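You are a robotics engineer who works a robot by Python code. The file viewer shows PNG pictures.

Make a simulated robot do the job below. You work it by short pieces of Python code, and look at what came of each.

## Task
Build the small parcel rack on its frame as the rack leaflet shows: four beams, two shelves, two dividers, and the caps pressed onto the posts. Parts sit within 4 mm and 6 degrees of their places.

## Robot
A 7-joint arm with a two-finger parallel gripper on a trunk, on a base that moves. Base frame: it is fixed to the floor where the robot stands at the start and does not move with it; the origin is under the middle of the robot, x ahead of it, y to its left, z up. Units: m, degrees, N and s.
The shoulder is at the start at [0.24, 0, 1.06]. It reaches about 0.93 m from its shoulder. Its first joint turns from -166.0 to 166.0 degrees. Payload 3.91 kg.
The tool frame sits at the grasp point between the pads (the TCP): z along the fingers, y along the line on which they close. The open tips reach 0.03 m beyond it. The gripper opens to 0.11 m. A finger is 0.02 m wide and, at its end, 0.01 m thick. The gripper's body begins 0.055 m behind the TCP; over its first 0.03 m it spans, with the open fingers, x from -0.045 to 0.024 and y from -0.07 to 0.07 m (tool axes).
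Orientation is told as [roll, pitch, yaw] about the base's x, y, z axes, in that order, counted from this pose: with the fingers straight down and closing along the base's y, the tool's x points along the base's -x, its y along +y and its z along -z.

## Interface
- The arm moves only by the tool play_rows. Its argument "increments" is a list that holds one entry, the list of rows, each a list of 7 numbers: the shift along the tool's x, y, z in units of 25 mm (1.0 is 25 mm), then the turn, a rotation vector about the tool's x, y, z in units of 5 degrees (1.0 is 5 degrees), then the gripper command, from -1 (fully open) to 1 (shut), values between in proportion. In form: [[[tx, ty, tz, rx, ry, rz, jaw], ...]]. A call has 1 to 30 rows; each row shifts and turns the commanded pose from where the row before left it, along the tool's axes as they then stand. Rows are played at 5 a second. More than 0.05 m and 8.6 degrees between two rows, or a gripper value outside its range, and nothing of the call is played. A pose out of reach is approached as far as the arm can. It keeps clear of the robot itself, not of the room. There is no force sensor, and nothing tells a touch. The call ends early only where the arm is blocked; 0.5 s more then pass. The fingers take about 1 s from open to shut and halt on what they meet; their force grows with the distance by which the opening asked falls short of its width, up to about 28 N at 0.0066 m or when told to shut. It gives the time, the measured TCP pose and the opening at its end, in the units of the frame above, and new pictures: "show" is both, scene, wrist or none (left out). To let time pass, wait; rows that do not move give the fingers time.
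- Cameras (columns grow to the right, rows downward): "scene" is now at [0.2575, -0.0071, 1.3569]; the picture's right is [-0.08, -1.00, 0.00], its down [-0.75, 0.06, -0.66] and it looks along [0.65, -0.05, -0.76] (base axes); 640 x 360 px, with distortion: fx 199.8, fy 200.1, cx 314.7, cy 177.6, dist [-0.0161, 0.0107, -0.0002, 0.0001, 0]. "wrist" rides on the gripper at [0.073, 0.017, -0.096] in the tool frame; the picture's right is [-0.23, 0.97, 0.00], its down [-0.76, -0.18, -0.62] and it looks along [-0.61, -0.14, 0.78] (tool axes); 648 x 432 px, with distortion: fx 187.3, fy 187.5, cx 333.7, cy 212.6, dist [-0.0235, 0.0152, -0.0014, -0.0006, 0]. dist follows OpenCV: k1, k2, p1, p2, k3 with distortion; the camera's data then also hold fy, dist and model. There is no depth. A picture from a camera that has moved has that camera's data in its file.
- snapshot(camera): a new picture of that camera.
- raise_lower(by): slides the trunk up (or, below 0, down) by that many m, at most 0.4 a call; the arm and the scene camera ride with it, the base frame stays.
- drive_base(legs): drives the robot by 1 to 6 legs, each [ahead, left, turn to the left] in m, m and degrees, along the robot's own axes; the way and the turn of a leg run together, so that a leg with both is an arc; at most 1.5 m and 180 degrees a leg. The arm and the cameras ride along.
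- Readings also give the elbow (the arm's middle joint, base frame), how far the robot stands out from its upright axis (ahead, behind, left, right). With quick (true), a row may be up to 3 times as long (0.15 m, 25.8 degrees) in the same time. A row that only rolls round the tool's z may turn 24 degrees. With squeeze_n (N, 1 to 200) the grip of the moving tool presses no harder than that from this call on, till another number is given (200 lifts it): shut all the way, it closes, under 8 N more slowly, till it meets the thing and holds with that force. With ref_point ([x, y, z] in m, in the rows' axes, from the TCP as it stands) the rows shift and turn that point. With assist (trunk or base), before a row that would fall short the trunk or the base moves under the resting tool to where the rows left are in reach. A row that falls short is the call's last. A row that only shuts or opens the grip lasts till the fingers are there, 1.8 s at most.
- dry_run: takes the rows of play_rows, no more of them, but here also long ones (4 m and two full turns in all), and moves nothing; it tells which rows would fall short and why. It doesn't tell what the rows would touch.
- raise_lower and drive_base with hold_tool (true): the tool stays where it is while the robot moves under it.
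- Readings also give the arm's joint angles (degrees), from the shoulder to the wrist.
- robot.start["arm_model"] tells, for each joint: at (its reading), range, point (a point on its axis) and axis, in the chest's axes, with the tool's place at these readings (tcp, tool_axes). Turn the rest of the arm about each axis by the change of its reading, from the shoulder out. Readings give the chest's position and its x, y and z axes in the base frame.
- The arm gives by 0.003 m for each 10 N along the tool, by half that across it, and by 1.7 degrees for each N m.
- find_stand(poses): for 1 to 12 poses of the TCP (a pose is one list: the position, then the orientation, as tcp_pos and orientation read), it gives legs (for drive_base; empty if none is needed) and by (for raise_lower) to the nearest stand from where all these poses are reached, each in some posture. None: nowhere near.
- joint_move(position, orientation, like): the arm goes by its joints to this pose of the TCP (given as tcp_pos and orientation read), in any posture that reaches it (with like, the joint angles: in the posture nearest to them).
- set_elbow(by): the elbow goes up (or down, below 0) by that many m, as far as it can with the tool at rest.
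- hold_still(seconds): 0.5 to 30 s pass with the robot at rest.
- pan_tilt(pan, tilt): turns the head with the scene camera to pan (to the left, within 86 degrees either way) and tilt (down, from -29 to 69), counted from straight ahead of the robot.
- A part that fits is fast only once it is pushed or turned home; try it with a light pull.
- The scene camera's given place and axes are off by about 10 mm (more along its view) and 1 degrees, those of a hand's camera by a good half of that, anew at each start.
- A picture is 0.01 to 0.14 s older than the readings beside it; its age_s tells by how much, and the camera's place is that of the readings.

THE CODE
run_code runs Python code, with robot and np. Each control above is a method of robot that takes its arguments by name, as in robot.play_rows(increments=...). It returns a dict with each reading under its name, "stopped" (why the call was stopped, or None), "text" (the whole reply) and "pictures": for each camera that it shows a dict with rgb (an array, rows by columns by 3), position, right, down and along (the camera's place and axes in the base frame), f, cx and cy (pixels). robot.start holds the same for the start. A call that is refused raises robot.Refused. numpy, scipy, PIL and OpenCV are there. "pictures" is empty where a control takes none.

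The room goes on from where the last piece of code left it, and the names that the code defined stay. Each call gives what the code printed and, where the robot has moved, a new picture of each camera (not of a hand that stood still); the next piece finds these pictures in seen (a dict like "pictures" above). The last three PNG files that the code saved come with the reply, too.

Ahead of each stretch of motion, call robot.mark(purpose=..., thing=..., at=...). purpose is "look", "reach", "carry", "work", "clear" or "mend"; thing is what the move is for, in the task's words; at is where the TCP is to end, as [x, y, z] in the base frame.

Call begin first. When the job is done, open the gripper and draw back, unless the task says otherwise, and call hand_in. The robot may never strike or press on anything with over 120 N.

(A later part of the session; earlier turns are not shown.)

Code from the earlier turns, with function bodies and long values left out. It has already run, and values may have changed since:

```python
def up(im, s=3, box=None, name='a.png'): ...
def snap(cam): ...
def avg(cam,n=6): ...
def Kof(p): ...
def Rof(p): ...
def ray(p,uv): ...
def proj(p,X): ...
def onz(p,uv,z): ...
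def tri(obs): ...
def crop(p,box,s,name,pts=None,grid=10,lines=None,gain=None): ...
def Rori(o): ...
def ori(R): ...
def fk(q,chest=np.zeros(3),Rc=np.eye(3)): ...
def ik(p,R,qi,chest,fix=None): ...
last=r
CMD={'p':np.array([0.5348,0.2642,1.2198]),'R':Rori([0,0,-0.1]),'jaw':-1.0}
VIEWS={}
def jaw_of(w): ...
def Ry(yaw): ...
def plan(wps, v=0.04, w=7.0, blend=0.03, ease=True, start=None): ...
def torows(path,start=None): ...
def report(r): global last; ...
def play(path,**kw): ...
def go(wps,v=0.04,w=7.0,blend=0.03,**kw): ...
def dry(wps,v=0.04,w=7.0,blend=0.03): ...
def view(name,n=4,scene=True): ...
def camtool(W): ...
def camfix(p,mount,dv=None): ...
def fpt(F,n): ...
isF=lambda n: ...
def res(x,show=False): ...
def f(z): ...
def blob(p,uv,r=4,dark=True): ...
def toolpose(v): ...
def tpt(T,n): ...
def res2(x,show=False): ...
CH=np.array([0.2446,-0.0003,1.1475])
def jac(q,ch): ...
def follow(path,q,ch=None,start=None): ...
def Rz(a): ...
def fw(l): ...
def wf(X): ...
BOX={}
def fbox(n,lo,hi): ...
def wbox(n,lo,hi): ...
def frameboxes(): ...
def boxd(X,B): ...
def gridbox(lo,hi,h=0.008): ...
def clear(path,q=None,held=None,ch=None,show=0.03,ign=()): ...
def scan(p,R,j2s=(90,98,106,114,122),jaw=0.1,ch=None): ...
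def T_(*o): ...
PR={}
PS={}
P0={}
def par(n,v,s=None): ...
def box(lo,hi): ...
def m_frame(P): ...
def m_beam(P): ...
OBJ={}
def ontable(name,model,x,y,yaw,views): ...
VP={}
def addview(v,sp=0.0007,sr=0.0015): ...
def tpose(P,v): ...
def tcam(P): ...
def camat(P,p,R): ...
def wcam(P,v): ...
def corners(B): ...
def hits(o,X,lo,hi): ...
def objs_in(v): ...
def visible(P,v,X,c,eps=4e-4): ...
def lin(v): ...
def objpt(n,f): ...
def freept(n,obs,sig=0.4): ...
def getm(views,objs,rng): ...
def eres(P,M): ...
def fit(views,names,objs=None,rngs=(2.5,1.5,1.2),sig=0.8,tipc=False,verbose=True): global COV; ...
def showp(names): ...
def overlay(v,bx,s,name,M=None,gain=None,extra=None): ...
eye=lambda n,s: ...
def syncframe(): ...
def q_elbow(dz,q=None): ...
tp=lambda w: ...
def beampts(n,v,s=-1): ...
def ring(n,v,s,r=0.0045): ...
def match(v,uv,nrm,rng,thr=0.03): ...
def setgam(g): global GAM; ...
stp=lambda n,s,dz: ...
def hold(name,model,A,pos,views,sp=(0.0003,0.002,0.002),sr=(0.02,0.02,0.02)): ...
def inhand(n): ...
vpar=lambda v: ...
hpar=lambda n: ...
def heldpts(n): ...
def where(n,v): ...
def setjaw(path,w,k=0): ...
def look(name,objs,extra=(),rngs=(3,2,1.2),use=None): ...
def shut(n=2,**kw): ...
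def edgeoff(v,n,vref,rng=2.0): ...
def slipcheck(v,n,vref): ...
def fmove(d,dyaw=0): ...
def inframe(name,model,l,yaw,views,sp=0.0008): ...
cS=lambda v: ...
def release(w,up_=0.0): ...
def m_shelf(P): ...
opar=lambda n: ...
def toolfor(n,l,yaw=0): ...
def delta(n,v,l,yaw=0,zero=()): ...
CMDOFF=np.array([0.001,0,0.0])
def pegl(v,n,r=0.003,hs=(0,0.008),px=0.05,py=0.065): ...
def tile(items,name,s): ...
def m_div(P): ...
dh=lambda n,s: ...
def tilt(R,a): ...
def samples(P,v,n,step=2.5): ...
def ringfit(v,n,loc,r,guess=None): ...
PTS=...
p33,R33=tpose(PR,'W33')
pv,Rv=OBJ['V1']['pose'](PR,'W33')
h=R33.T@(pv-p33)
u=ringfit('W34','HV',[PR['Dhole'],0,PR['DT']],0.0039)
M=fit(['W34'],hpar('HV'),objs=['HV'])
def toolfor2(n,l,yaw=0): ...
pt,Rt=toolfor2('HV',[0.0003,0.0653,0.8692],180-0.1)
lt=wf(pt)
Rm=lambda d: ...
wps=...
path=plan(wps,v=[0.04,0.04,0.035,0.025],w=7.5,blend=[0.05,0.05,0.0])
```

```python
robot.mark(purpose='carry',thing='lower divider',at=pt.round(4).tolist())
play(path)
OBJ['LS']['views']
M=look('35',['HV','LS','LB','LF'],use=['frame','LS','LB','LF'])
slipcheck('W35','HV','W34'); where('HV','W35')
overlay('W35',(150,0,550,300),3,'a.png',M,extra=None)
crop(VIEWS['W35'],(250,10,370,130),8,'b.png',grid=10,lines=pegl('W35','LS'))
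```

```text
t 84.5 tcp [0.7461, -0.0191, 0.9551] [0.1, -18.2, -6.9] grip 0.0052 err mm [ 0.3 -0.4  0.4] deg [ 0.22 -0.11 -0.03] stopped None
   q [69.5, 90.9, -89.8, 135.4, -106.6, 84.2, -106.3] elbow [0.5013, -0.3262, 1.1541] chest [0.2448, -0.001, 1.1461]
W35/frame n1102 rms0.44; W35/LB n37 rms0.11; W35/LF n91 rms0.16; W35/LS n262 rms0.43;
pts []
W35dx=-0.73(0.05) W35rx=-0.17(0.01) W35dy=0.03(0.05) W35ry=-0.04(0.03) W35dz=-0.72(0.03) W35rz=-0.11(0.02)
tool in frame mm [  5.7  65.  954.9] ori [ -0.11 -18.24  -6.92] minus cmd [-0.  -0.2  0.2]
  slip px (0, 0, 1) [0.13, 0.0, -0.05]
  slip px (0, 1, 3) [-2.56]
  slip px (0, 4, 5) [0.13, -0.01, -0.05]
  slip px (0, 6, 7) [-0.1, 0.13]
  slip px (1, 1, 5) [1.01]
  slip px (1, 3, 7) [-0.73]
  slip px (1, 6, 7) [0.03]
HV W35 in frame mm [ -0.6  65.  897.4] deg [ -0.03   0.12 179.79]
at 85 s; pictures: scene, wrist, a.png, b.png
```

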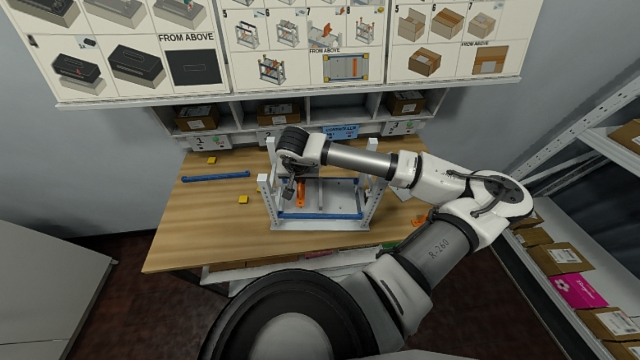

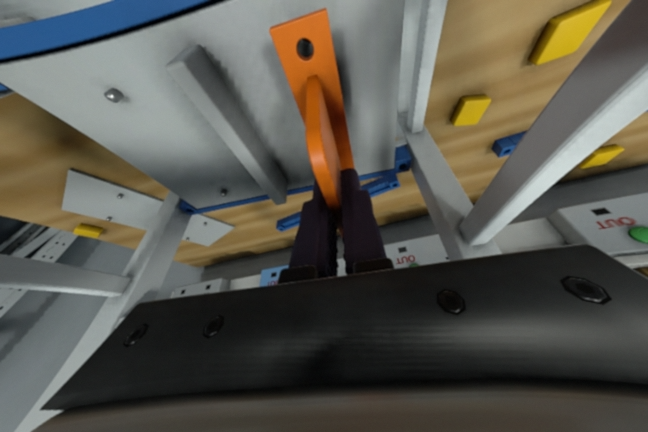

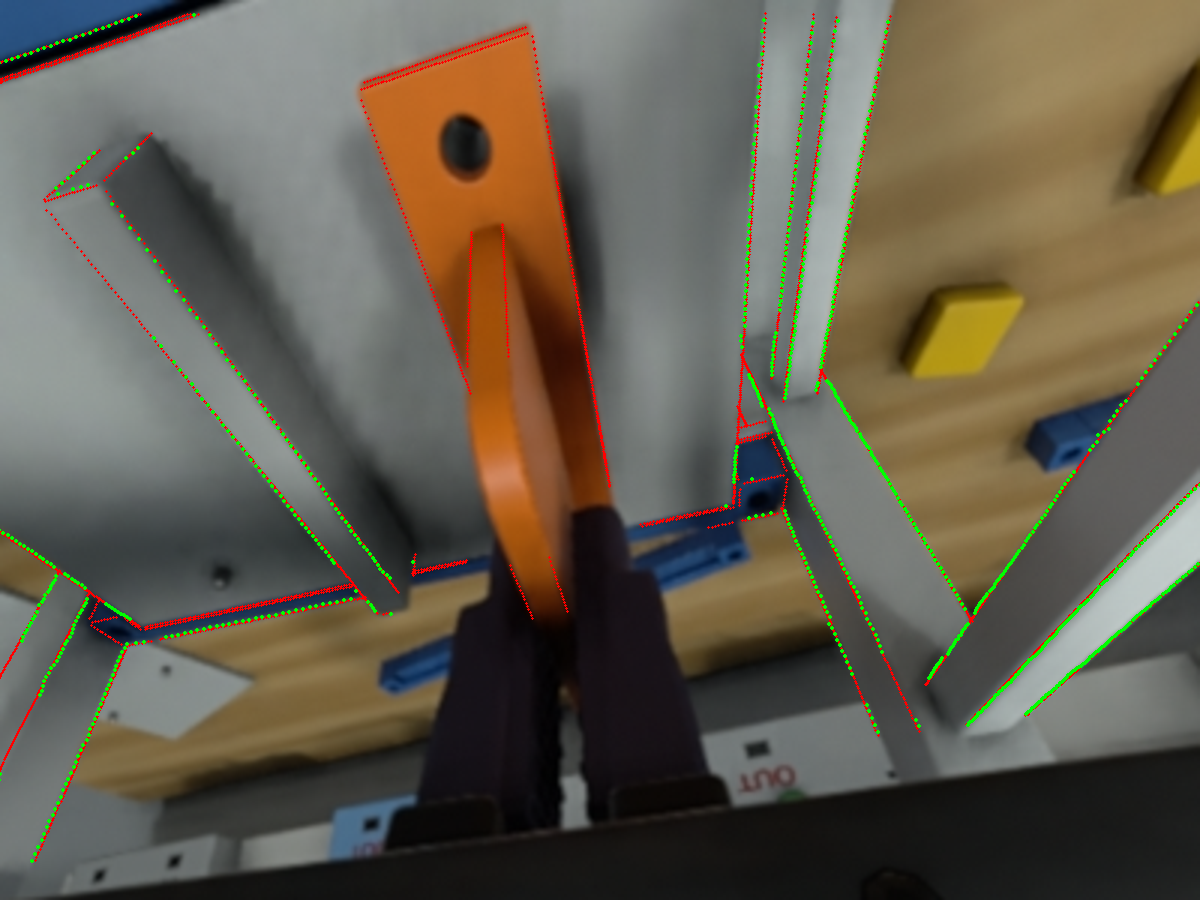

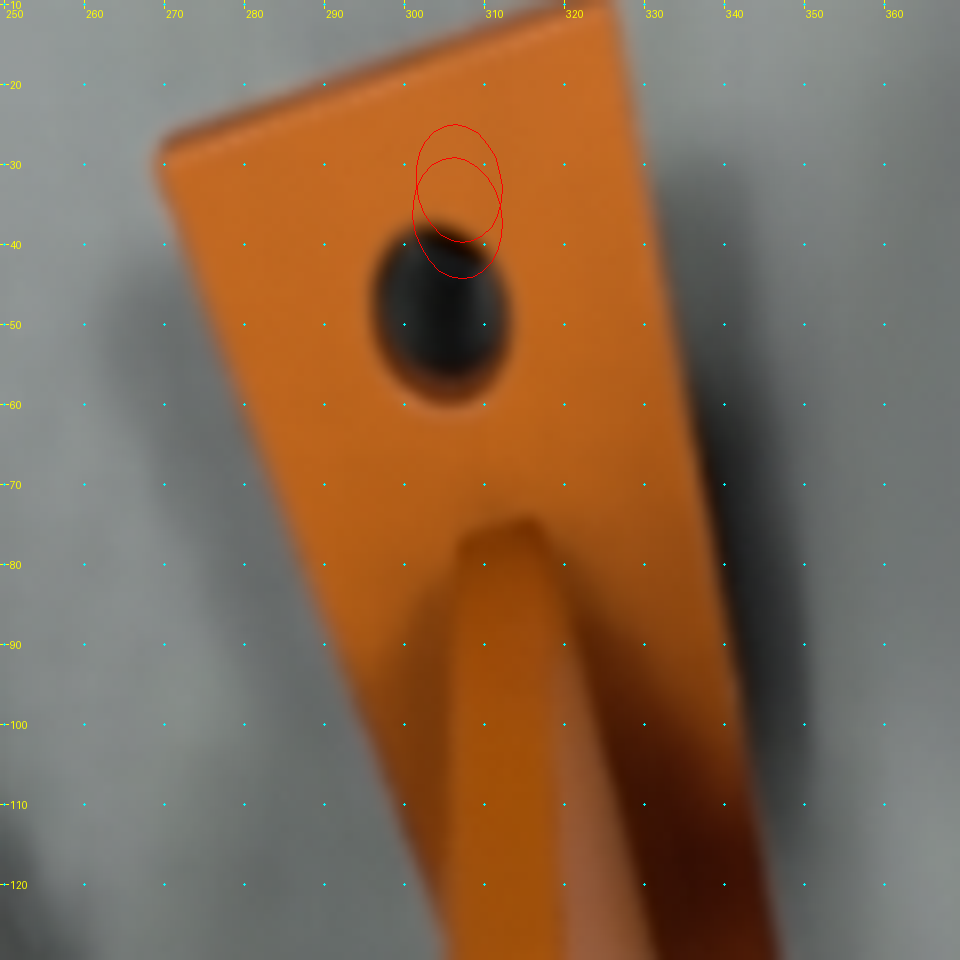

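```python
crop(VIEWS['W35'],(90,70,140,120),14,'a.png',grid=10,lines=pegl('W35','LS'))
crop(VIEWS['W35'],(205,172,245,212),14,'b.png',grid=10,lines=pegl('W35','LS'))
crop(VIEWS['W35'],(285,25,325,70),14,'c.png',grid=10,lines=pegl('W35','LS'),gain=(0,110))
print(delta('HV','W35',[0.0003,0.0653,0.8692],180-0.1))
clear(plan([(CMD['p']-[0,0,0.033],None)],v=0.01),held=heldpts('HV'),show=0.04)
```

```text
(array([ 0.0009,  0.0003, -0.0282]), np.float64(0.10777702002556566))
5 rows; q end [  69.   89.  -95.  135. -112.   82. -106.] elbow [ 0.5042 -0.3247  1.1362] limit margins [95. 33. 52. 12. 52. 31. 66.]
    [('held', 'shelfL', -6, 3), ('held', 'beamLF', 1, 3), ('held', 'beamLB', 2, 3), ('cam', 'upbrFL', 11, 4), ('body', 'upbrFL', 12, 4), ('fing', 'shelfL', 13, 4), ('body', 'postFL', 17, 0), ('body', 'braceL', 23, 4), ('wrist', 'upbrFL', 23, 4), ('body', 'upbrBL', 27, 3), ('wrist', 'postFL', 30, 4), ('body', 'postBL', 31, 0), ('cam', 'postFL', 33, 2), ('held', 'lobrFL', 38, 4), ('held', 'lobrBL', 38, 4), ('cam', 'braceL', 40, 4)]
at 85 s; pictures: a.png, b.png, c.png
```

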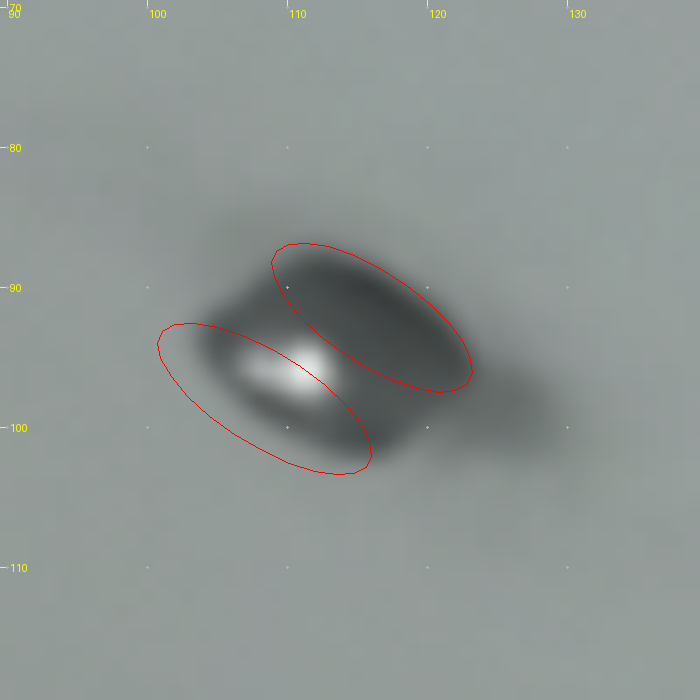

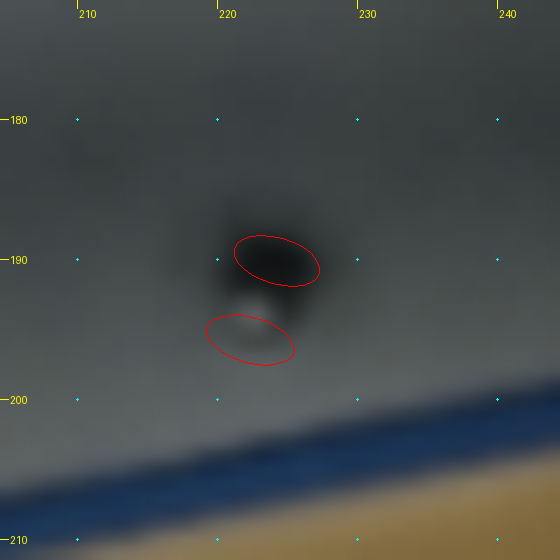

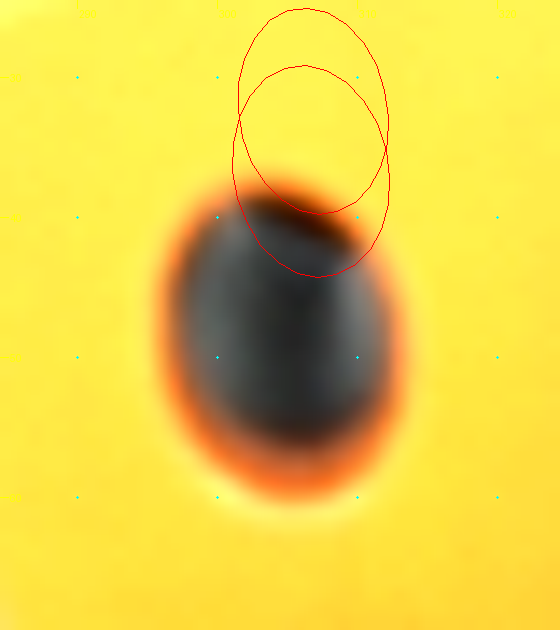

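```python
go([fmove([0.0009,0.0003,-0.019],0.1)],v=0.008)
M=look('36',['HV','LS','LB','LF'],use=['frame','LS','LB','LF']); where('HV','W36')
crop(VIEWS['W36'],(285,25,325,70),14,'c.png',grid=10,lines=pegl('W36','LS'),gain=(0,140))
```

```text
t 85.6 tcp [0.7483, -0.0192, 0.9366] [0.1, -18.2, -6.9] grip 0.0052 err mm [ 1.6 -0.7  0.9] deg [ 0.22 -0.11 -0.13] stopped None
   q [69.3, 89.8, -92.9, 135.2, -109.6, 82.9, -105.9] elbow [0.5032, -0.3229, 1.144] chest [0.2448, -0.0011, 1.1461]
W36/frame n717 rms0.49; W36/LB n40 rms0.37; W36/LF n81 rms0.21; W36/LS n289 rms0.39;
pts []
W36dx=-0.50(0.06) W36rx=-0.17(0.02) W36dy=0.51(0.05) W36ry=0.07(0.04) W36dz=-0.98(0.03) W36rz=-0.17(0.02)
tool in frame mm [  7.   65.7 935.5] ori [ -0.18 -18.12  -6.97] minus cmd [ 0.4  0.1 -0.2]
HV W36 in frame mm [  0.6  65.6 878. ] deg [  0.04   0.   179.72]
at 86 s; pictures: scene, wrist, c.png
```

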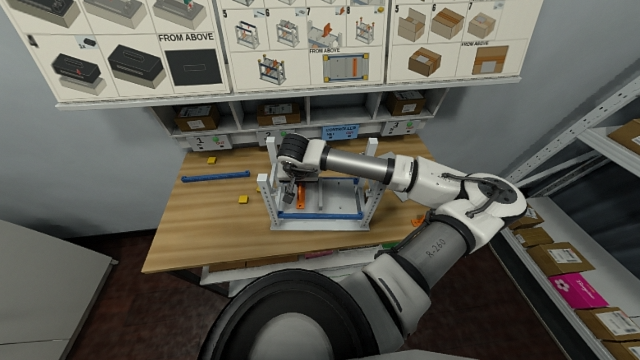

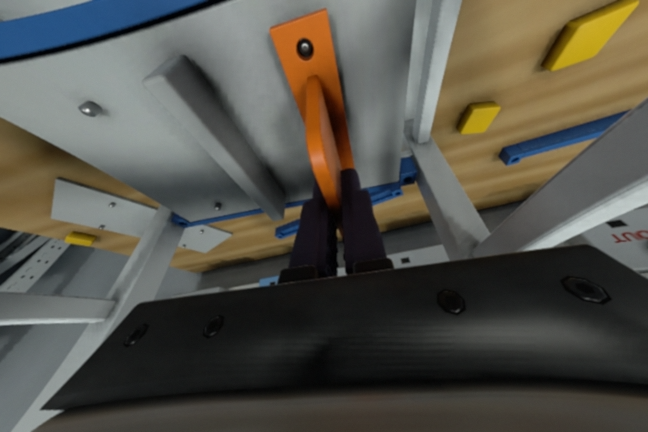

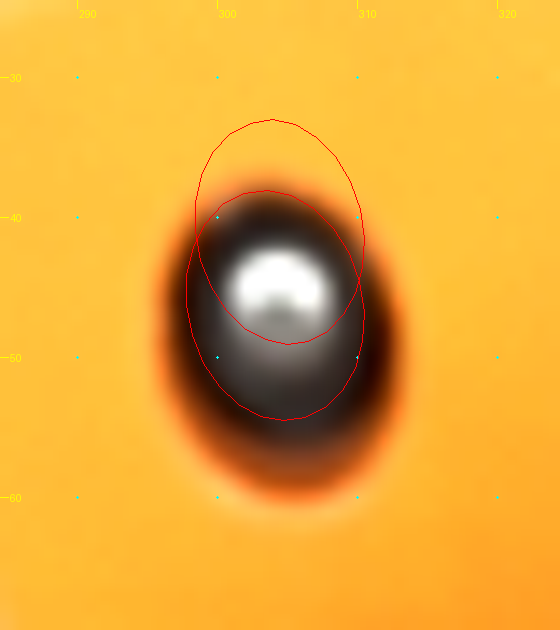

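```python
go([fmove([0,0,-0.0118])],v=0.004)
M=look('37',['HV','LS','LB','LF'],use=['frame','LS','LB','LF']); where('HV','W37'); slipcheck('W37','HV','W36')
crop(VIEWS['W37'],(250,0,370,130),7,'c.png',grid=10,lines=pegl('W37','LS'))
```

```text
t 86.6 tcp [0.7471, -0.0195, 0.9282] [0.1, -18.2, -6.9] grip 0.0052 err mm [ 0.4 -1.   4.3] deg [ 0.22 -0.11 -0.13] stopped None
   q [69.2, 89.3, -94.2, 135.0, -110.9, 82.3, -105.8] elbow [0.507, -0.3239, 1.1387] chest [0.2427, 0.0001, 1.1469]
W37/frame n566 rms0.48; W37/LB n44 rms0.47; W37/LF n79 rms0.23; W37/LS n294 rms0.37;
pts []
W37dx=-0.01(0.06) W37rx=-0.20(0.02) W37dy=1.09(0.05) W37ry=0.08(0.05) W37dz=0.31(0.04) W37rz=-0.20(0.02)
tool in frame mm [  6.9  66.  927.8] ori [ -0.22 -18.1   -6.97] minus cmd [0.3 0.4 3.9]
HV W37 in frame mm [  0.5  65.8 870.3] deg [  0.07  -0.01 179.71]
  slip px (0, 0, 1) [-0.08, -0.17, -0.01]
  slip px (0, 1, 3) [-0.18]
  slip px (0, 4, 5) [-0.07, -0.14, -0.03]
  slip px (0, 6, 7) [-0.07, -0.05]
  slip px (1, 1, 5) [0.0]
  slip px (1, 3, 7) [-0.08]
  slip px (1, 4, 5) [-0.1]
  slip px (1, 6, 7) [0.01]
at 87 s; pictures: scene, wrist, c.png
```

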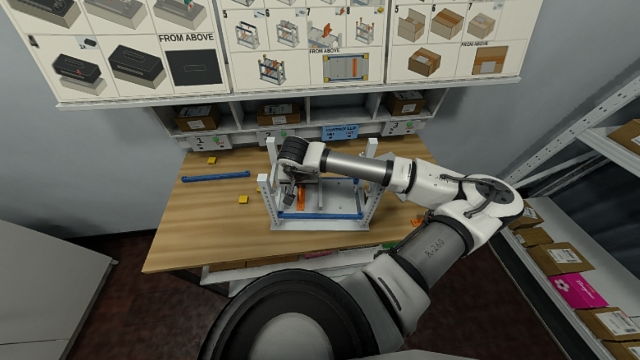

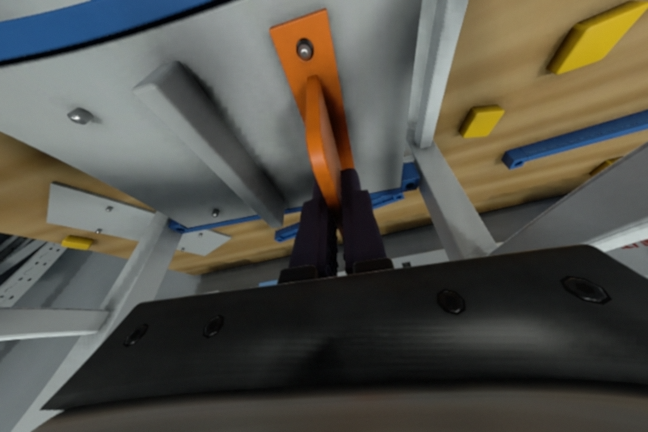

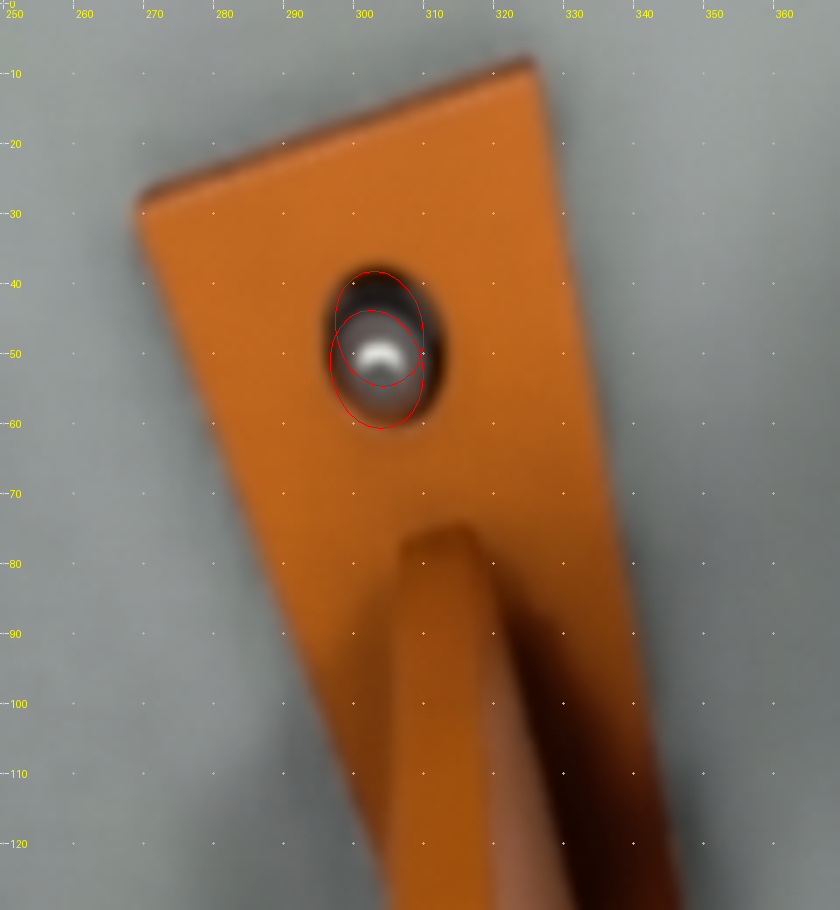

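```python
robot.mark(purpose='work',thing='lower divider',at=fw([0.0069,0.066,0.927]).round(4).tolist())
go([fmove([0,0,-0.003])],v=0.003)
M=look('38',['HV','LS','LB','LF'],use=['frame','LS','LB','LF']); where('HV','W38'); slipcheck('W38','HV','W36')
crop(VIEWS['W38'],(250,0,370,130),7,'c.png',grid=10,lines=pegl('W38','LS'))
```

```text
t 87.5 tcp [0.747, -0.0194, 0.9282] [0.1, -18.2, -6.9] grip 0.0052 err mm [ 0.3 -0.9  7.3] deg [ 0.22 -0.11 -0.13] stopped None
   q [69.2, 90.2, -92.9, 135.0, -109.3, 82.6, -105.9] elbow [0.5034, -0.3253, 1.1367] chest [0.2434, -0.0006, 1.1374]
W38/frame n570 rms0.48; W38/LB n45 rms0.43; W38/LF n79 rms0.21; W38/LS n291 rms0.39;
pts []
W38dx=-0.03(0.06) W38rx=-0.20(0.02) W38dy=1.04(0.05) W38ry=0.04(0.05) W38dz=1.29(0.04) W38rz=-0.19(0.02)
tool in frame mm [  6.8  66.  927.8] ori [ -0.22 -18.14  -6.98] minus cmd [0.2 0.4 6.9]
HV W38 in frame mm [  0.4  65.8 870.3] deg [  0.07   0.02 179.7 ]
  slip px (0, 0, 1) [-0.11, -0.14, 0.02]
  slip px (0, 1, 3) [-0.23]
  slip px (0, 4, 5) [-0.1, -0.15, 0.01]
  slip px (0, 6, 7) [-0.18, -0.07]
  slip px (1, 1, 5) [-0.04]
  slip px (1, 3, 7) [-0.1]
  slip px (1, 4, 5) [-0.07]
  slip px (1, 6, 7) [-0.0]
at 88 s; pictures: scene, wrist, c.png
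```

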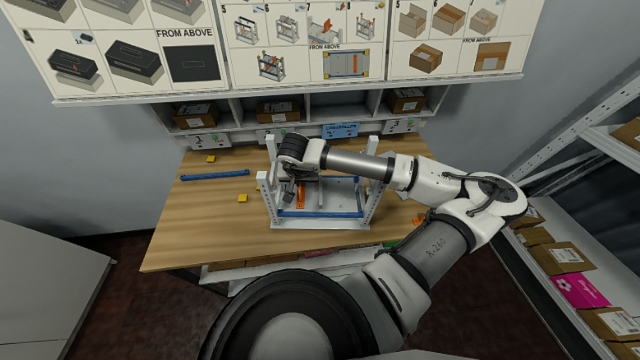

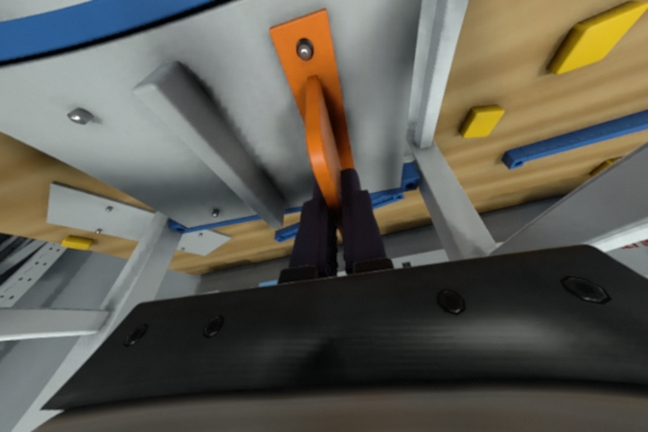

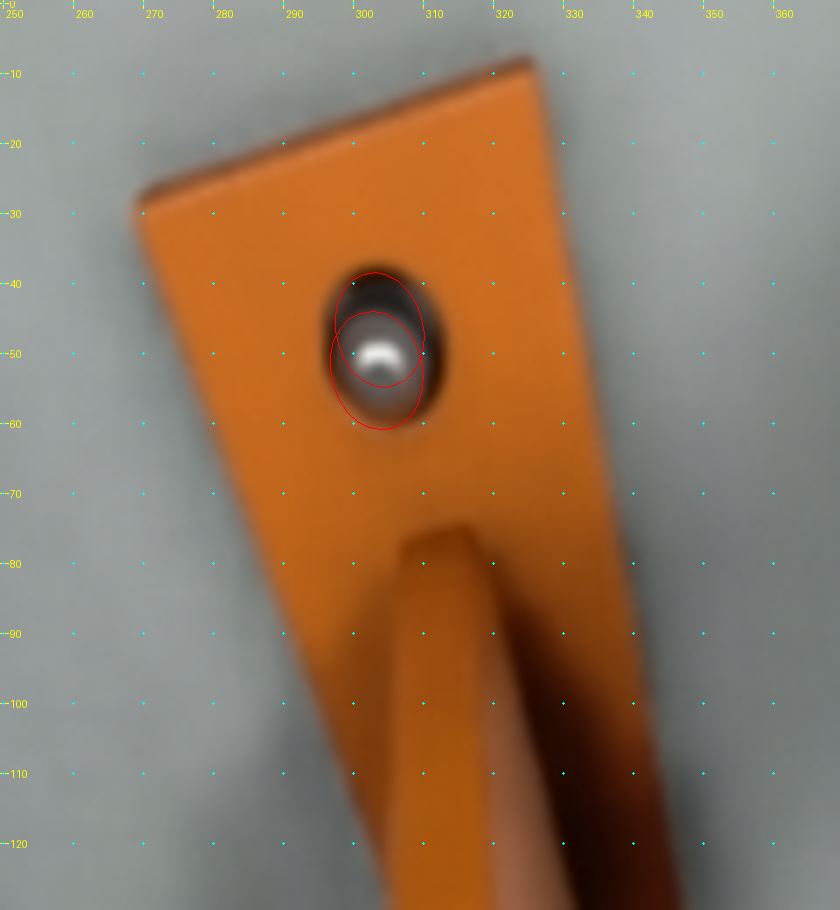

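```python
for k in ('ledge','pigeon','ctrl','leaf'): print(k,BOX[k])
for v in VIEWS:
    if v[0]=='W' and v in VP:
        p,R=tpose(PR,v); print(v,np.round(p,3),np.round(ori(R),0),end='; ')
crop(VIEWS['S35'],(170,95,440,200),4.8,'a.png',grid=20)
```

```text
ledge (array([ 1.0465, -0.05  ,  1.1515]), array([0.1535, 0.67  , 0.0135]), array([[1., 0., 0.],
       [0., 1., 0.],
       [0., 0., 1.]]))
pigeon (array([ 1.104, -0.05 ,  1.04 ]), array([0.096, 0.55 , 0.1  ]), array([[1., 0., 0.],
       [0., 1., 0.],
       [0., 0., 1.]]))
ctrl (array([ 1.0925, -0.05  ,  0.9075]), array([0.1075, 0.5   , 0.0425]), array([[1., 0., 0.],
       [0., 1., 0.],
       [0., 0., 1.]]))
leaf (array([1.0338, 0.    , 1.313 ]), array([0.005, 0.72 , 0.2  ]), array([[ 0.7648,  0.    ,  0.6442],
       [ 0.    ,  1.    ,  0.    ],
       [-0.6442,  0.    ,  0.7648]]))
W1 [0.536 0.264 1.221] [ 0. -0. -0.]; W2 [0.7   0.029 1.15 ] [ 0.  0. -7.]; W3 [ 0.731 -0.085  1.131] [  0.   0. -45.]; W4 [ 0.771 -0.091  0.999] [ -0.   0. -92.]; W5 [ 0.883 -0.089  0.849] [ -0.  -0. -91.]; W6 [ 0.882 -0.089  0.814] [ -0.  -0. -91.]; W7 [ 0.829 -0.093  0.904] [ -0.  -0. -97.]; W8 [ 0.852 -0.097  0.858] [  0.  -0. -96.]; W9 [ 0.852 -0.097  0.829] [  0.  -0. -96.]; W10 [ 0.852 -0.096  0.811] [  0.  -0. -96.]; W11 [ 0.853 -0.096  0.811] [  0.  -0. -96.]; W12 [ 0.852 -0.096  0.826] [  0.  -0. -96.]; W13 [ 0.829 -0.094  0.9  ] [ -0.  -0. -97.]; W14 [ 0.8   -0.091  0.9  ] [ -0.  -0. -97.]; W15 [ 0.802 -0.09   0.879] [  0.  -0. -97.]; W16 [ 0.802 -0.09   0.879] [  0.  -0. -97.]; W17 [ 0.692 -0.38   0.94 ] [ -0.  -0. -89.]; W18 [ 0.694 -0.44   0.812] [ -0.   0. -90.]; W19 [ 0.693 -0.441  0.812] [ -0.   0. -89.]; W20 [ 0.693 -0.44   0.859] [ -0.   0. -90.]; W21 [ 0.707 -0.078  1.03 ] [  0.   0. -97.]; W22 [ 0.688 -0.075  0.903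] [ -0.  -0. -98.]; W23 [ 0.664 -0.073  0.9  ] [ -0.  -0. -98.]; W24 [ 0.663 -0.073  0.88 ] [ -0.  -0. -97.]; W25 [0.742 0.354 0.951] [  0.   0. -88.]; W26 [0.743 0.351 0.82 ] [ -0.  -0. -87.]; W27 [0.743 0.351 0.863] [  0.  -0. -88.]; W28 [ 0.734 -0.081  1.049] [ 0. -0. -7.]; W29 [ 0.734 -0.085  1.021] [ 0. -0. -7.]; W30 [ 0.734 -0.081  0.913] [ 0. -0. -7.]; W31 [ 0.734 -0.083  0.903] [ 0. -0. -7.]; W32 [0.748 0.205 0.899] [ -0. -18. -87.]; W33 [0.747 0.173 0.839] [ -0. -18. -88.]; W34 [0.747 0.174 0.884] [ -0. -18. -88.]; W35 [ 0.746 -0.019  0.955] [ -0. -18.  -7.]; W36 [ 0.747 -0.018  0.936] [ -0. -18.  -7.]; W37 [ 0.747 -0.018  0.928] [ -0. -18.  -7.]; W38 [ 0.747 -0.018  0.928] [ -0. -18.  -7.];
at 88 s; pictures: a.png
```

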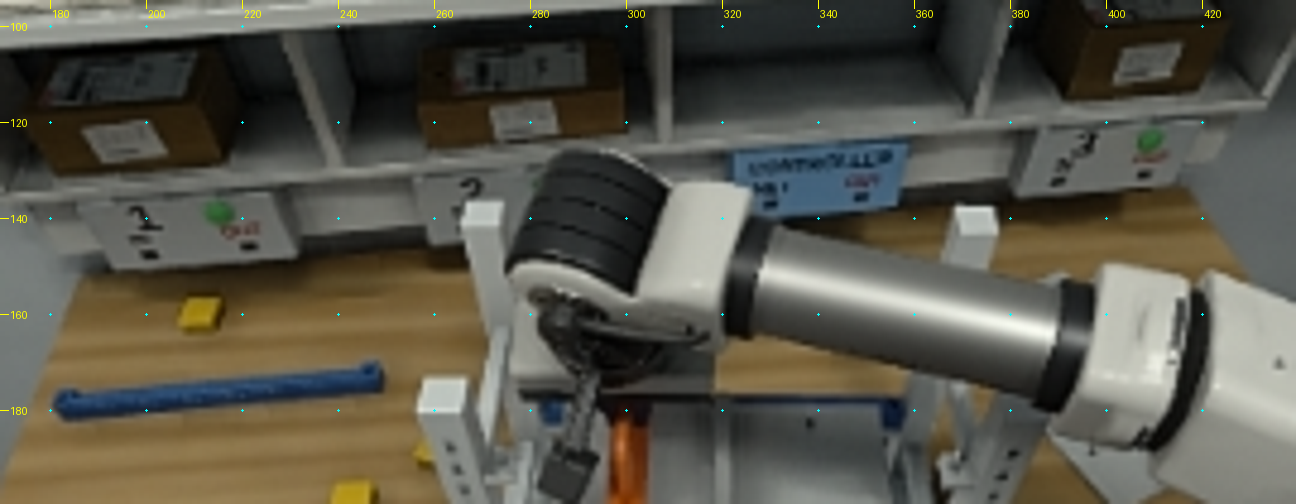

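```python
crop(VIEWS['W5'],(400,0,648,260),4,'a.png',grid=20)
crop(VIEWS['W14'],(400,40,648,260),4,'b.png',grid=20)
crop(VIEWS['W4'],(400,40,648,260),4,'c.png',grid=20)
```

```text
at 88 s; pictures: a.png, b.png, c.png
```

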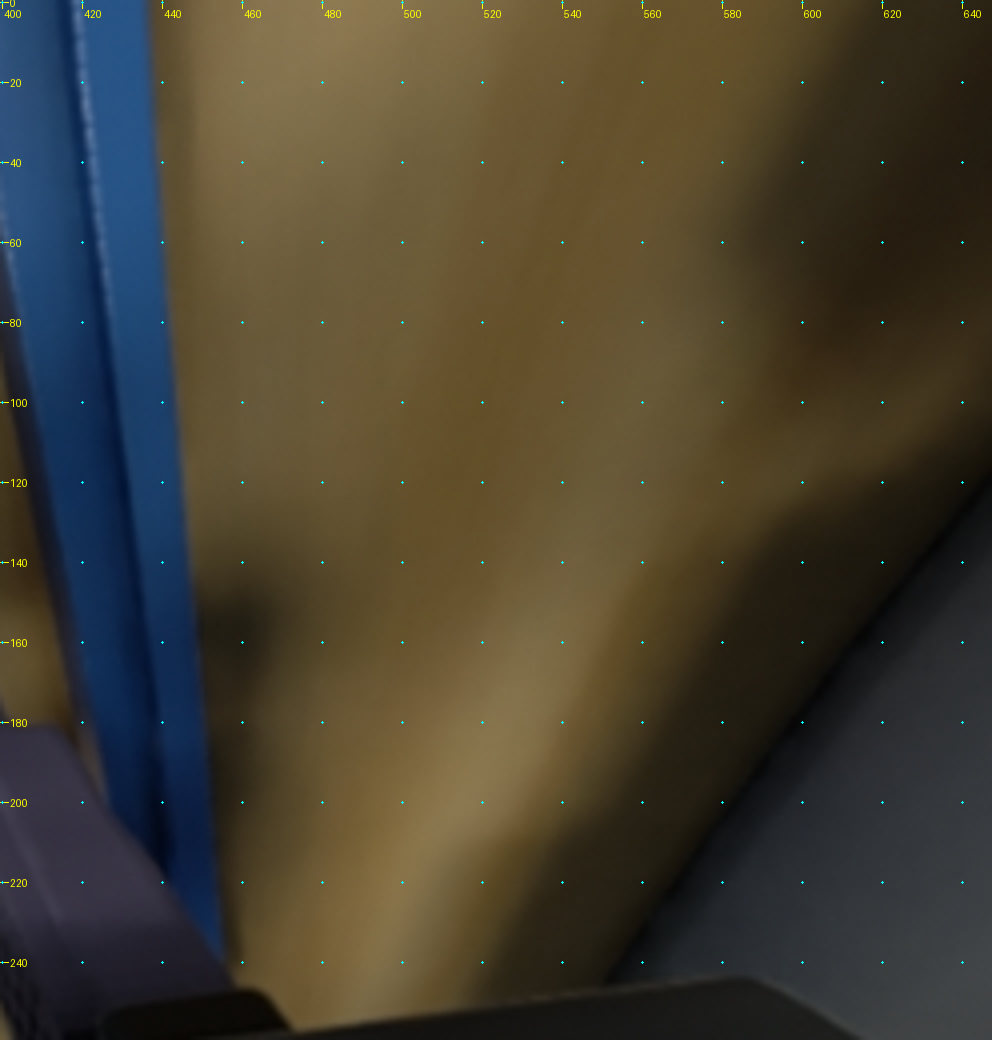

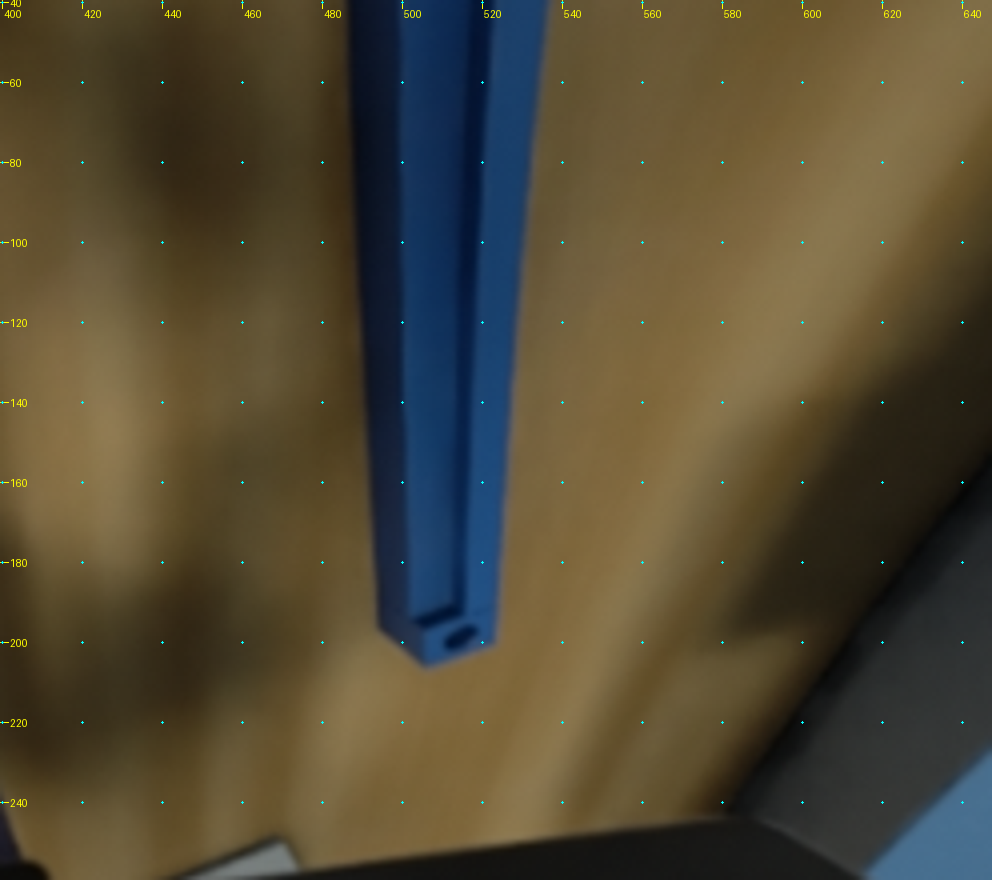

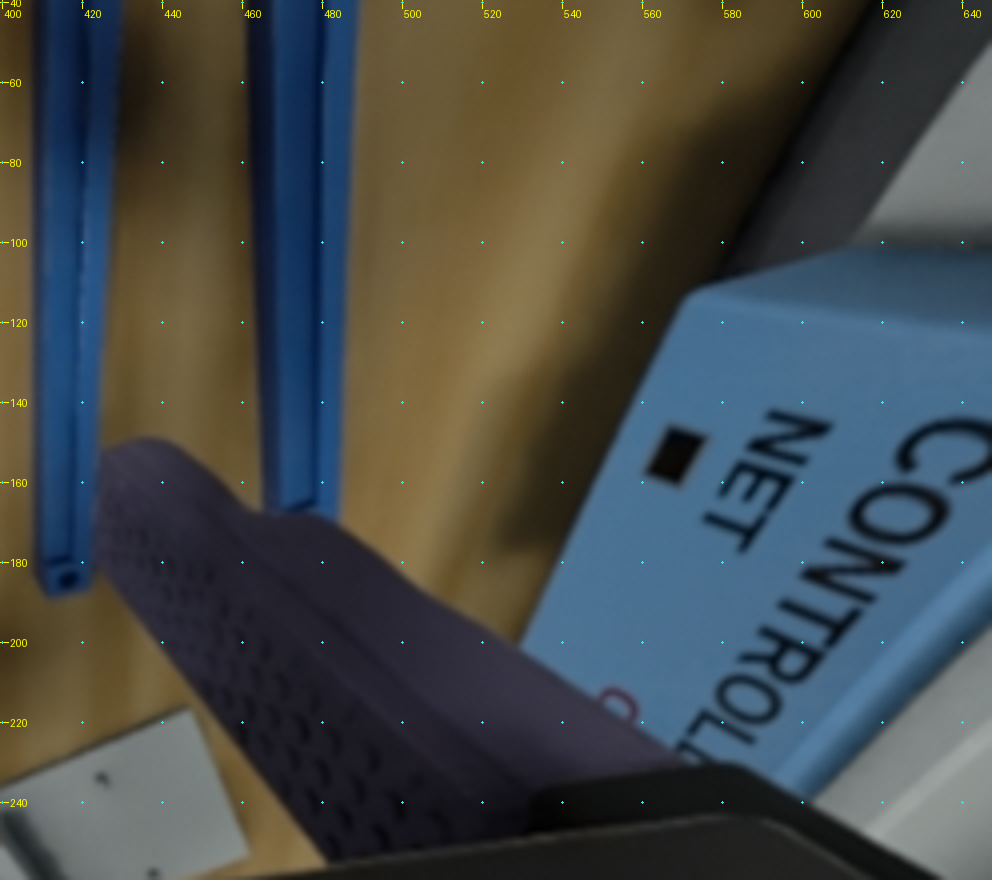

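```python
crop(VIEWS['W3'],(330,60,648,280),3.6,'a.png',grid=20)
crop(VIEWS['W21'],(400,0,648,260),4,'b.png',grid=20)
crop(VIEWS['W2'],(150,150,560,300),3.1,'c.png',grid=20)
```

```text
at 88 s; pictures: a.png, b.png, c.png
```

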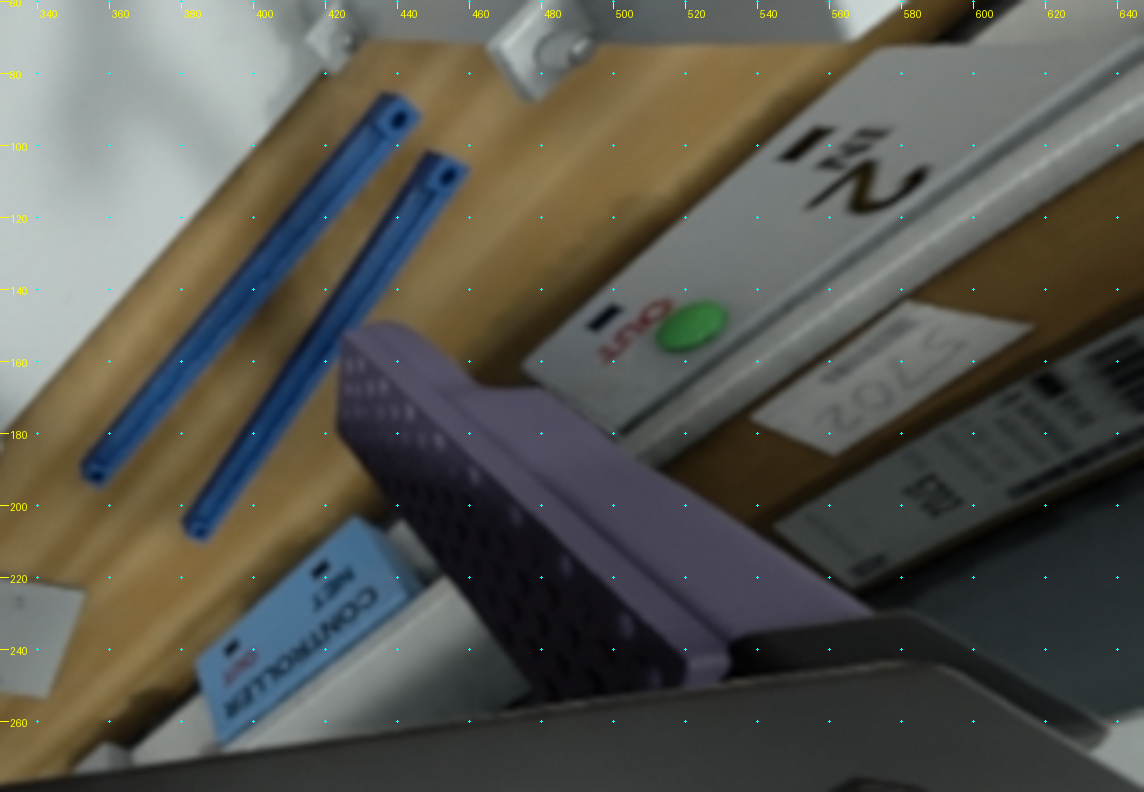

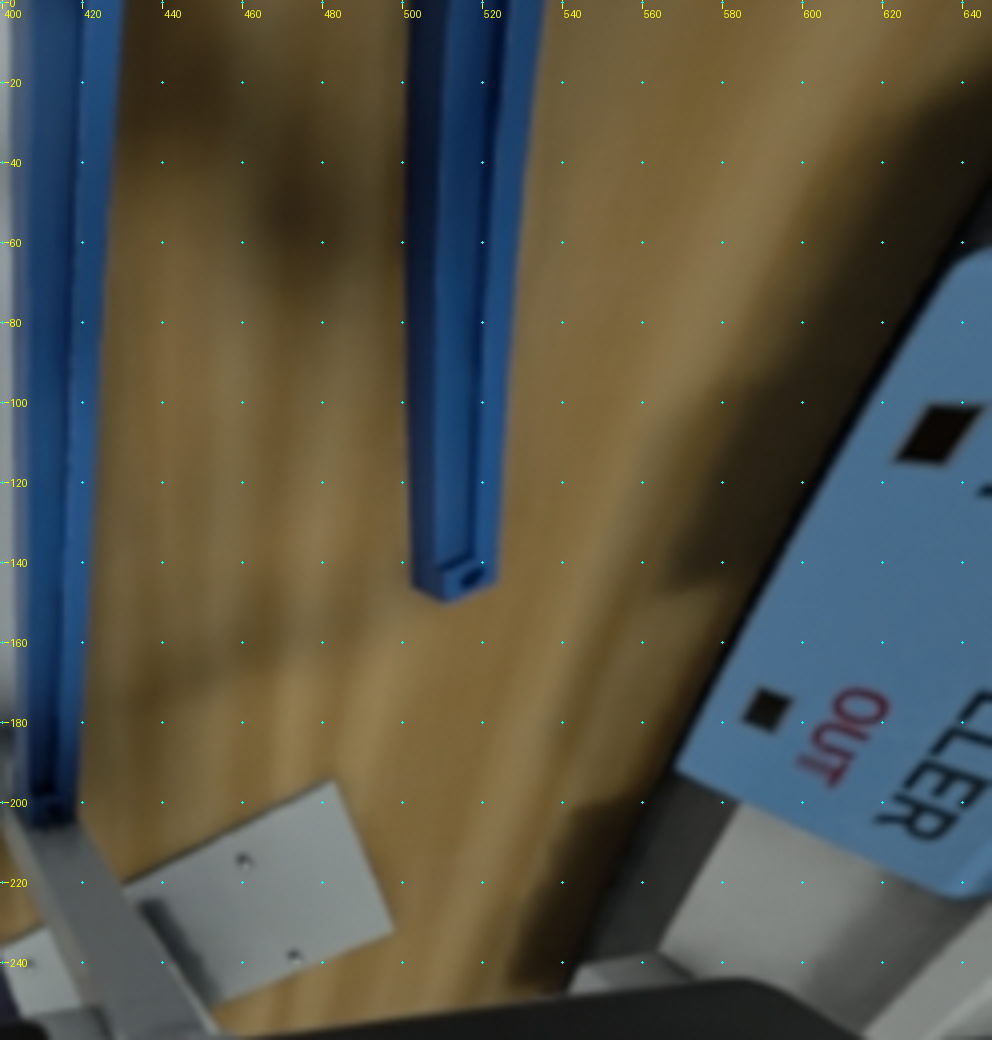

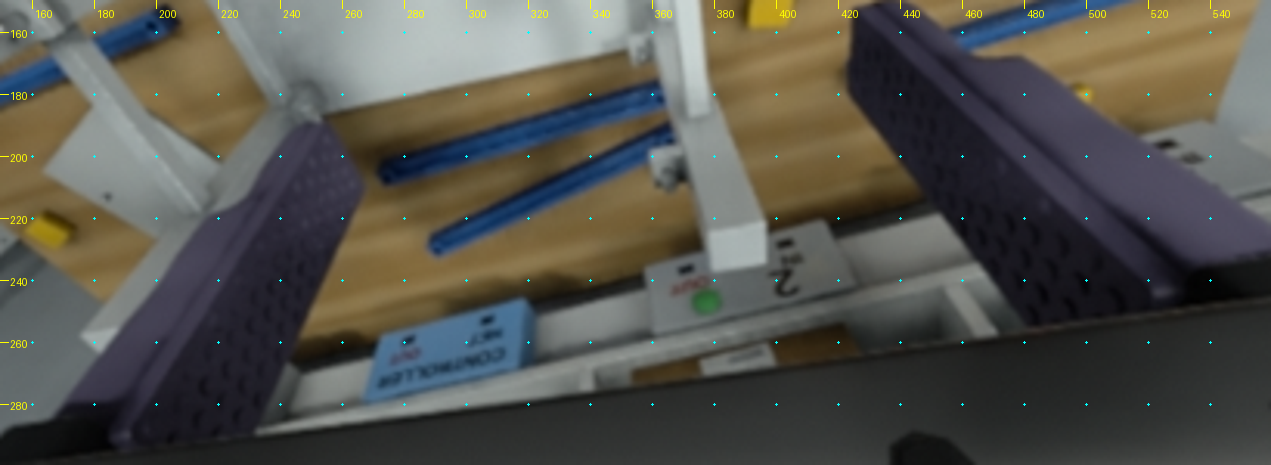

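```python
def triw(obs):
    A=np.zeros((3,3)); b=np.zeros(3)
    for v,uv in obs:
        c=wcam(PR,v) if v[0]=='W' else cS(v); d=ray(c,uv); d=np.array(d[1] if isinstance(d,tuple) else d).ravel(); d=d/np.linalg.norm(d); o=np.array(c['position']); Pm=np.eye(3)-np.outer(d,d); A+=Pm; b+=Pm@o
    X=np.linalg.solve(A,b); print(np.round(X,4),[np.round(proj(wcam(PR,v) if v[0]=='W' else cS(v),X)[0]-uv,1).tolist() for v,uv in obs]); return X
c1=triw([('W4',(571,113)),('W21',(638,64.5)),('W3',(428,203)),('W2',(317,246.5))])
c2=triw([('W21',(568,191.5)),('W3',(384,243.5)),('W2',(272,257))])
c3=triw([('W21',(637,223)),('W3',(391,266)),('W2',(267.5,279))])
b1=triw([('W3',(475,161.5)),('W2',(357.5,236))])
b2=triw([('W3',(573,72.5)),('W2',(416,220.5))])
b3=triw([('W3',(502,180)),('W2',(360,257))])
bt=triw([('W3',(521.5,150.5)),('W2',(377.5,247))])
def onx(v,uv,x):
    c=wcam(PR,v) if v[0]=='W' else cS(v); d=np.array(ray(c,uv)).ravel(); o=np.array(c['position']); return o+d*(x-o[0])/d[0]
print('rear corner',onz(wcam(PR,'W4'),(610,101),c1[2]))
for x in (0.99,1.0,1.01,1.02):
    print(x,[np.round(onx(v,uv,x),3).tolist() for v,uv in [('W3',(510,184)),('W3',(646,88)),('W2',(365,264)),('W2',(460,238)),('W4',(622,248)),('W4',(647,222)),('S35',(340,119.5)),('W21',(625,255))]])
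```

```text
[ 0.9836 -0.1215  0.8885] [[-0.4, 1.7], [1.9, 1.4], [-0.4, -0.2], [1.0, -0.5]]
[ 0.9961 -0.2734  0.8771] [[-0.7, 0.3], [-0.7, -0.3], [0.6, 0.6]]
[ 1.0005 -0.2736  0.9456] [[2.7, -1.0], [-0.2, -0.2], [-0.6, 0.0]]
[ 0.9921 -0.0128  0.8806] [[-0.3, -0.1], [0.1, 0.2]]
[0.9946 0.1382 0.8739] [[1.1, 0.0], [-0.2, -0.4]]
[ 0.992  -0.0135  0.9507] [[-1.0, -0.5], [0.3, 0.6]]
[0.9886 0.0309 0.9343] [[0.2, 0.1], [-0.1, -0.1]]
rear corner [[ 1.0077 -0.1188  0.8885]]
0.99 [[0.99, -0.012, 0.969], [0.99, 0.118, 0.967], [0.99, -0.005, 0.973], [0.99, 0.199, 0.961], [0.99, -0.216, 0.968], [0.99, -0.187, 0.966], [0.99, -0.191, 0.981], [0.99, -0.311, 0.961]]
1.0 [[1.0, -0.011, 0.961], [1.0, 0.123, 0.958], [1.0, -0.006, 0.965], [1.0, 0.203, 0.953], [1.0, -0.225, 0.963], [1.0, -0.194, 0.961], [1.0, -0.193, 0.974], [1.0, -0.322, 0.956]]
1.01 [[1.01, -0.011, 0.952], [1.01, 0.128, 0.95], [1.01, -0.008, 0.958], [1.01, 0.207, 0.945], [1.01, -0.234, 0.958], [1.01, -0.202, 0.955], [1.01, -0.196, 0.967], [1.01, -0.333, 0.95]]
1.02 [[1.02, -0.01, 0.944], [1.02, 0.133, 0.942], [1.02, -0.009, 0.95], [1.02, 0.212, 0.938], [1.02, -0.243, 0.952], [1.02, -0.21, 0.95], [1.02, -0.199, 0.959], [1.02, -0.344, 0.944]]
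at 88 s; pictures: none, as the robot has not moved
```

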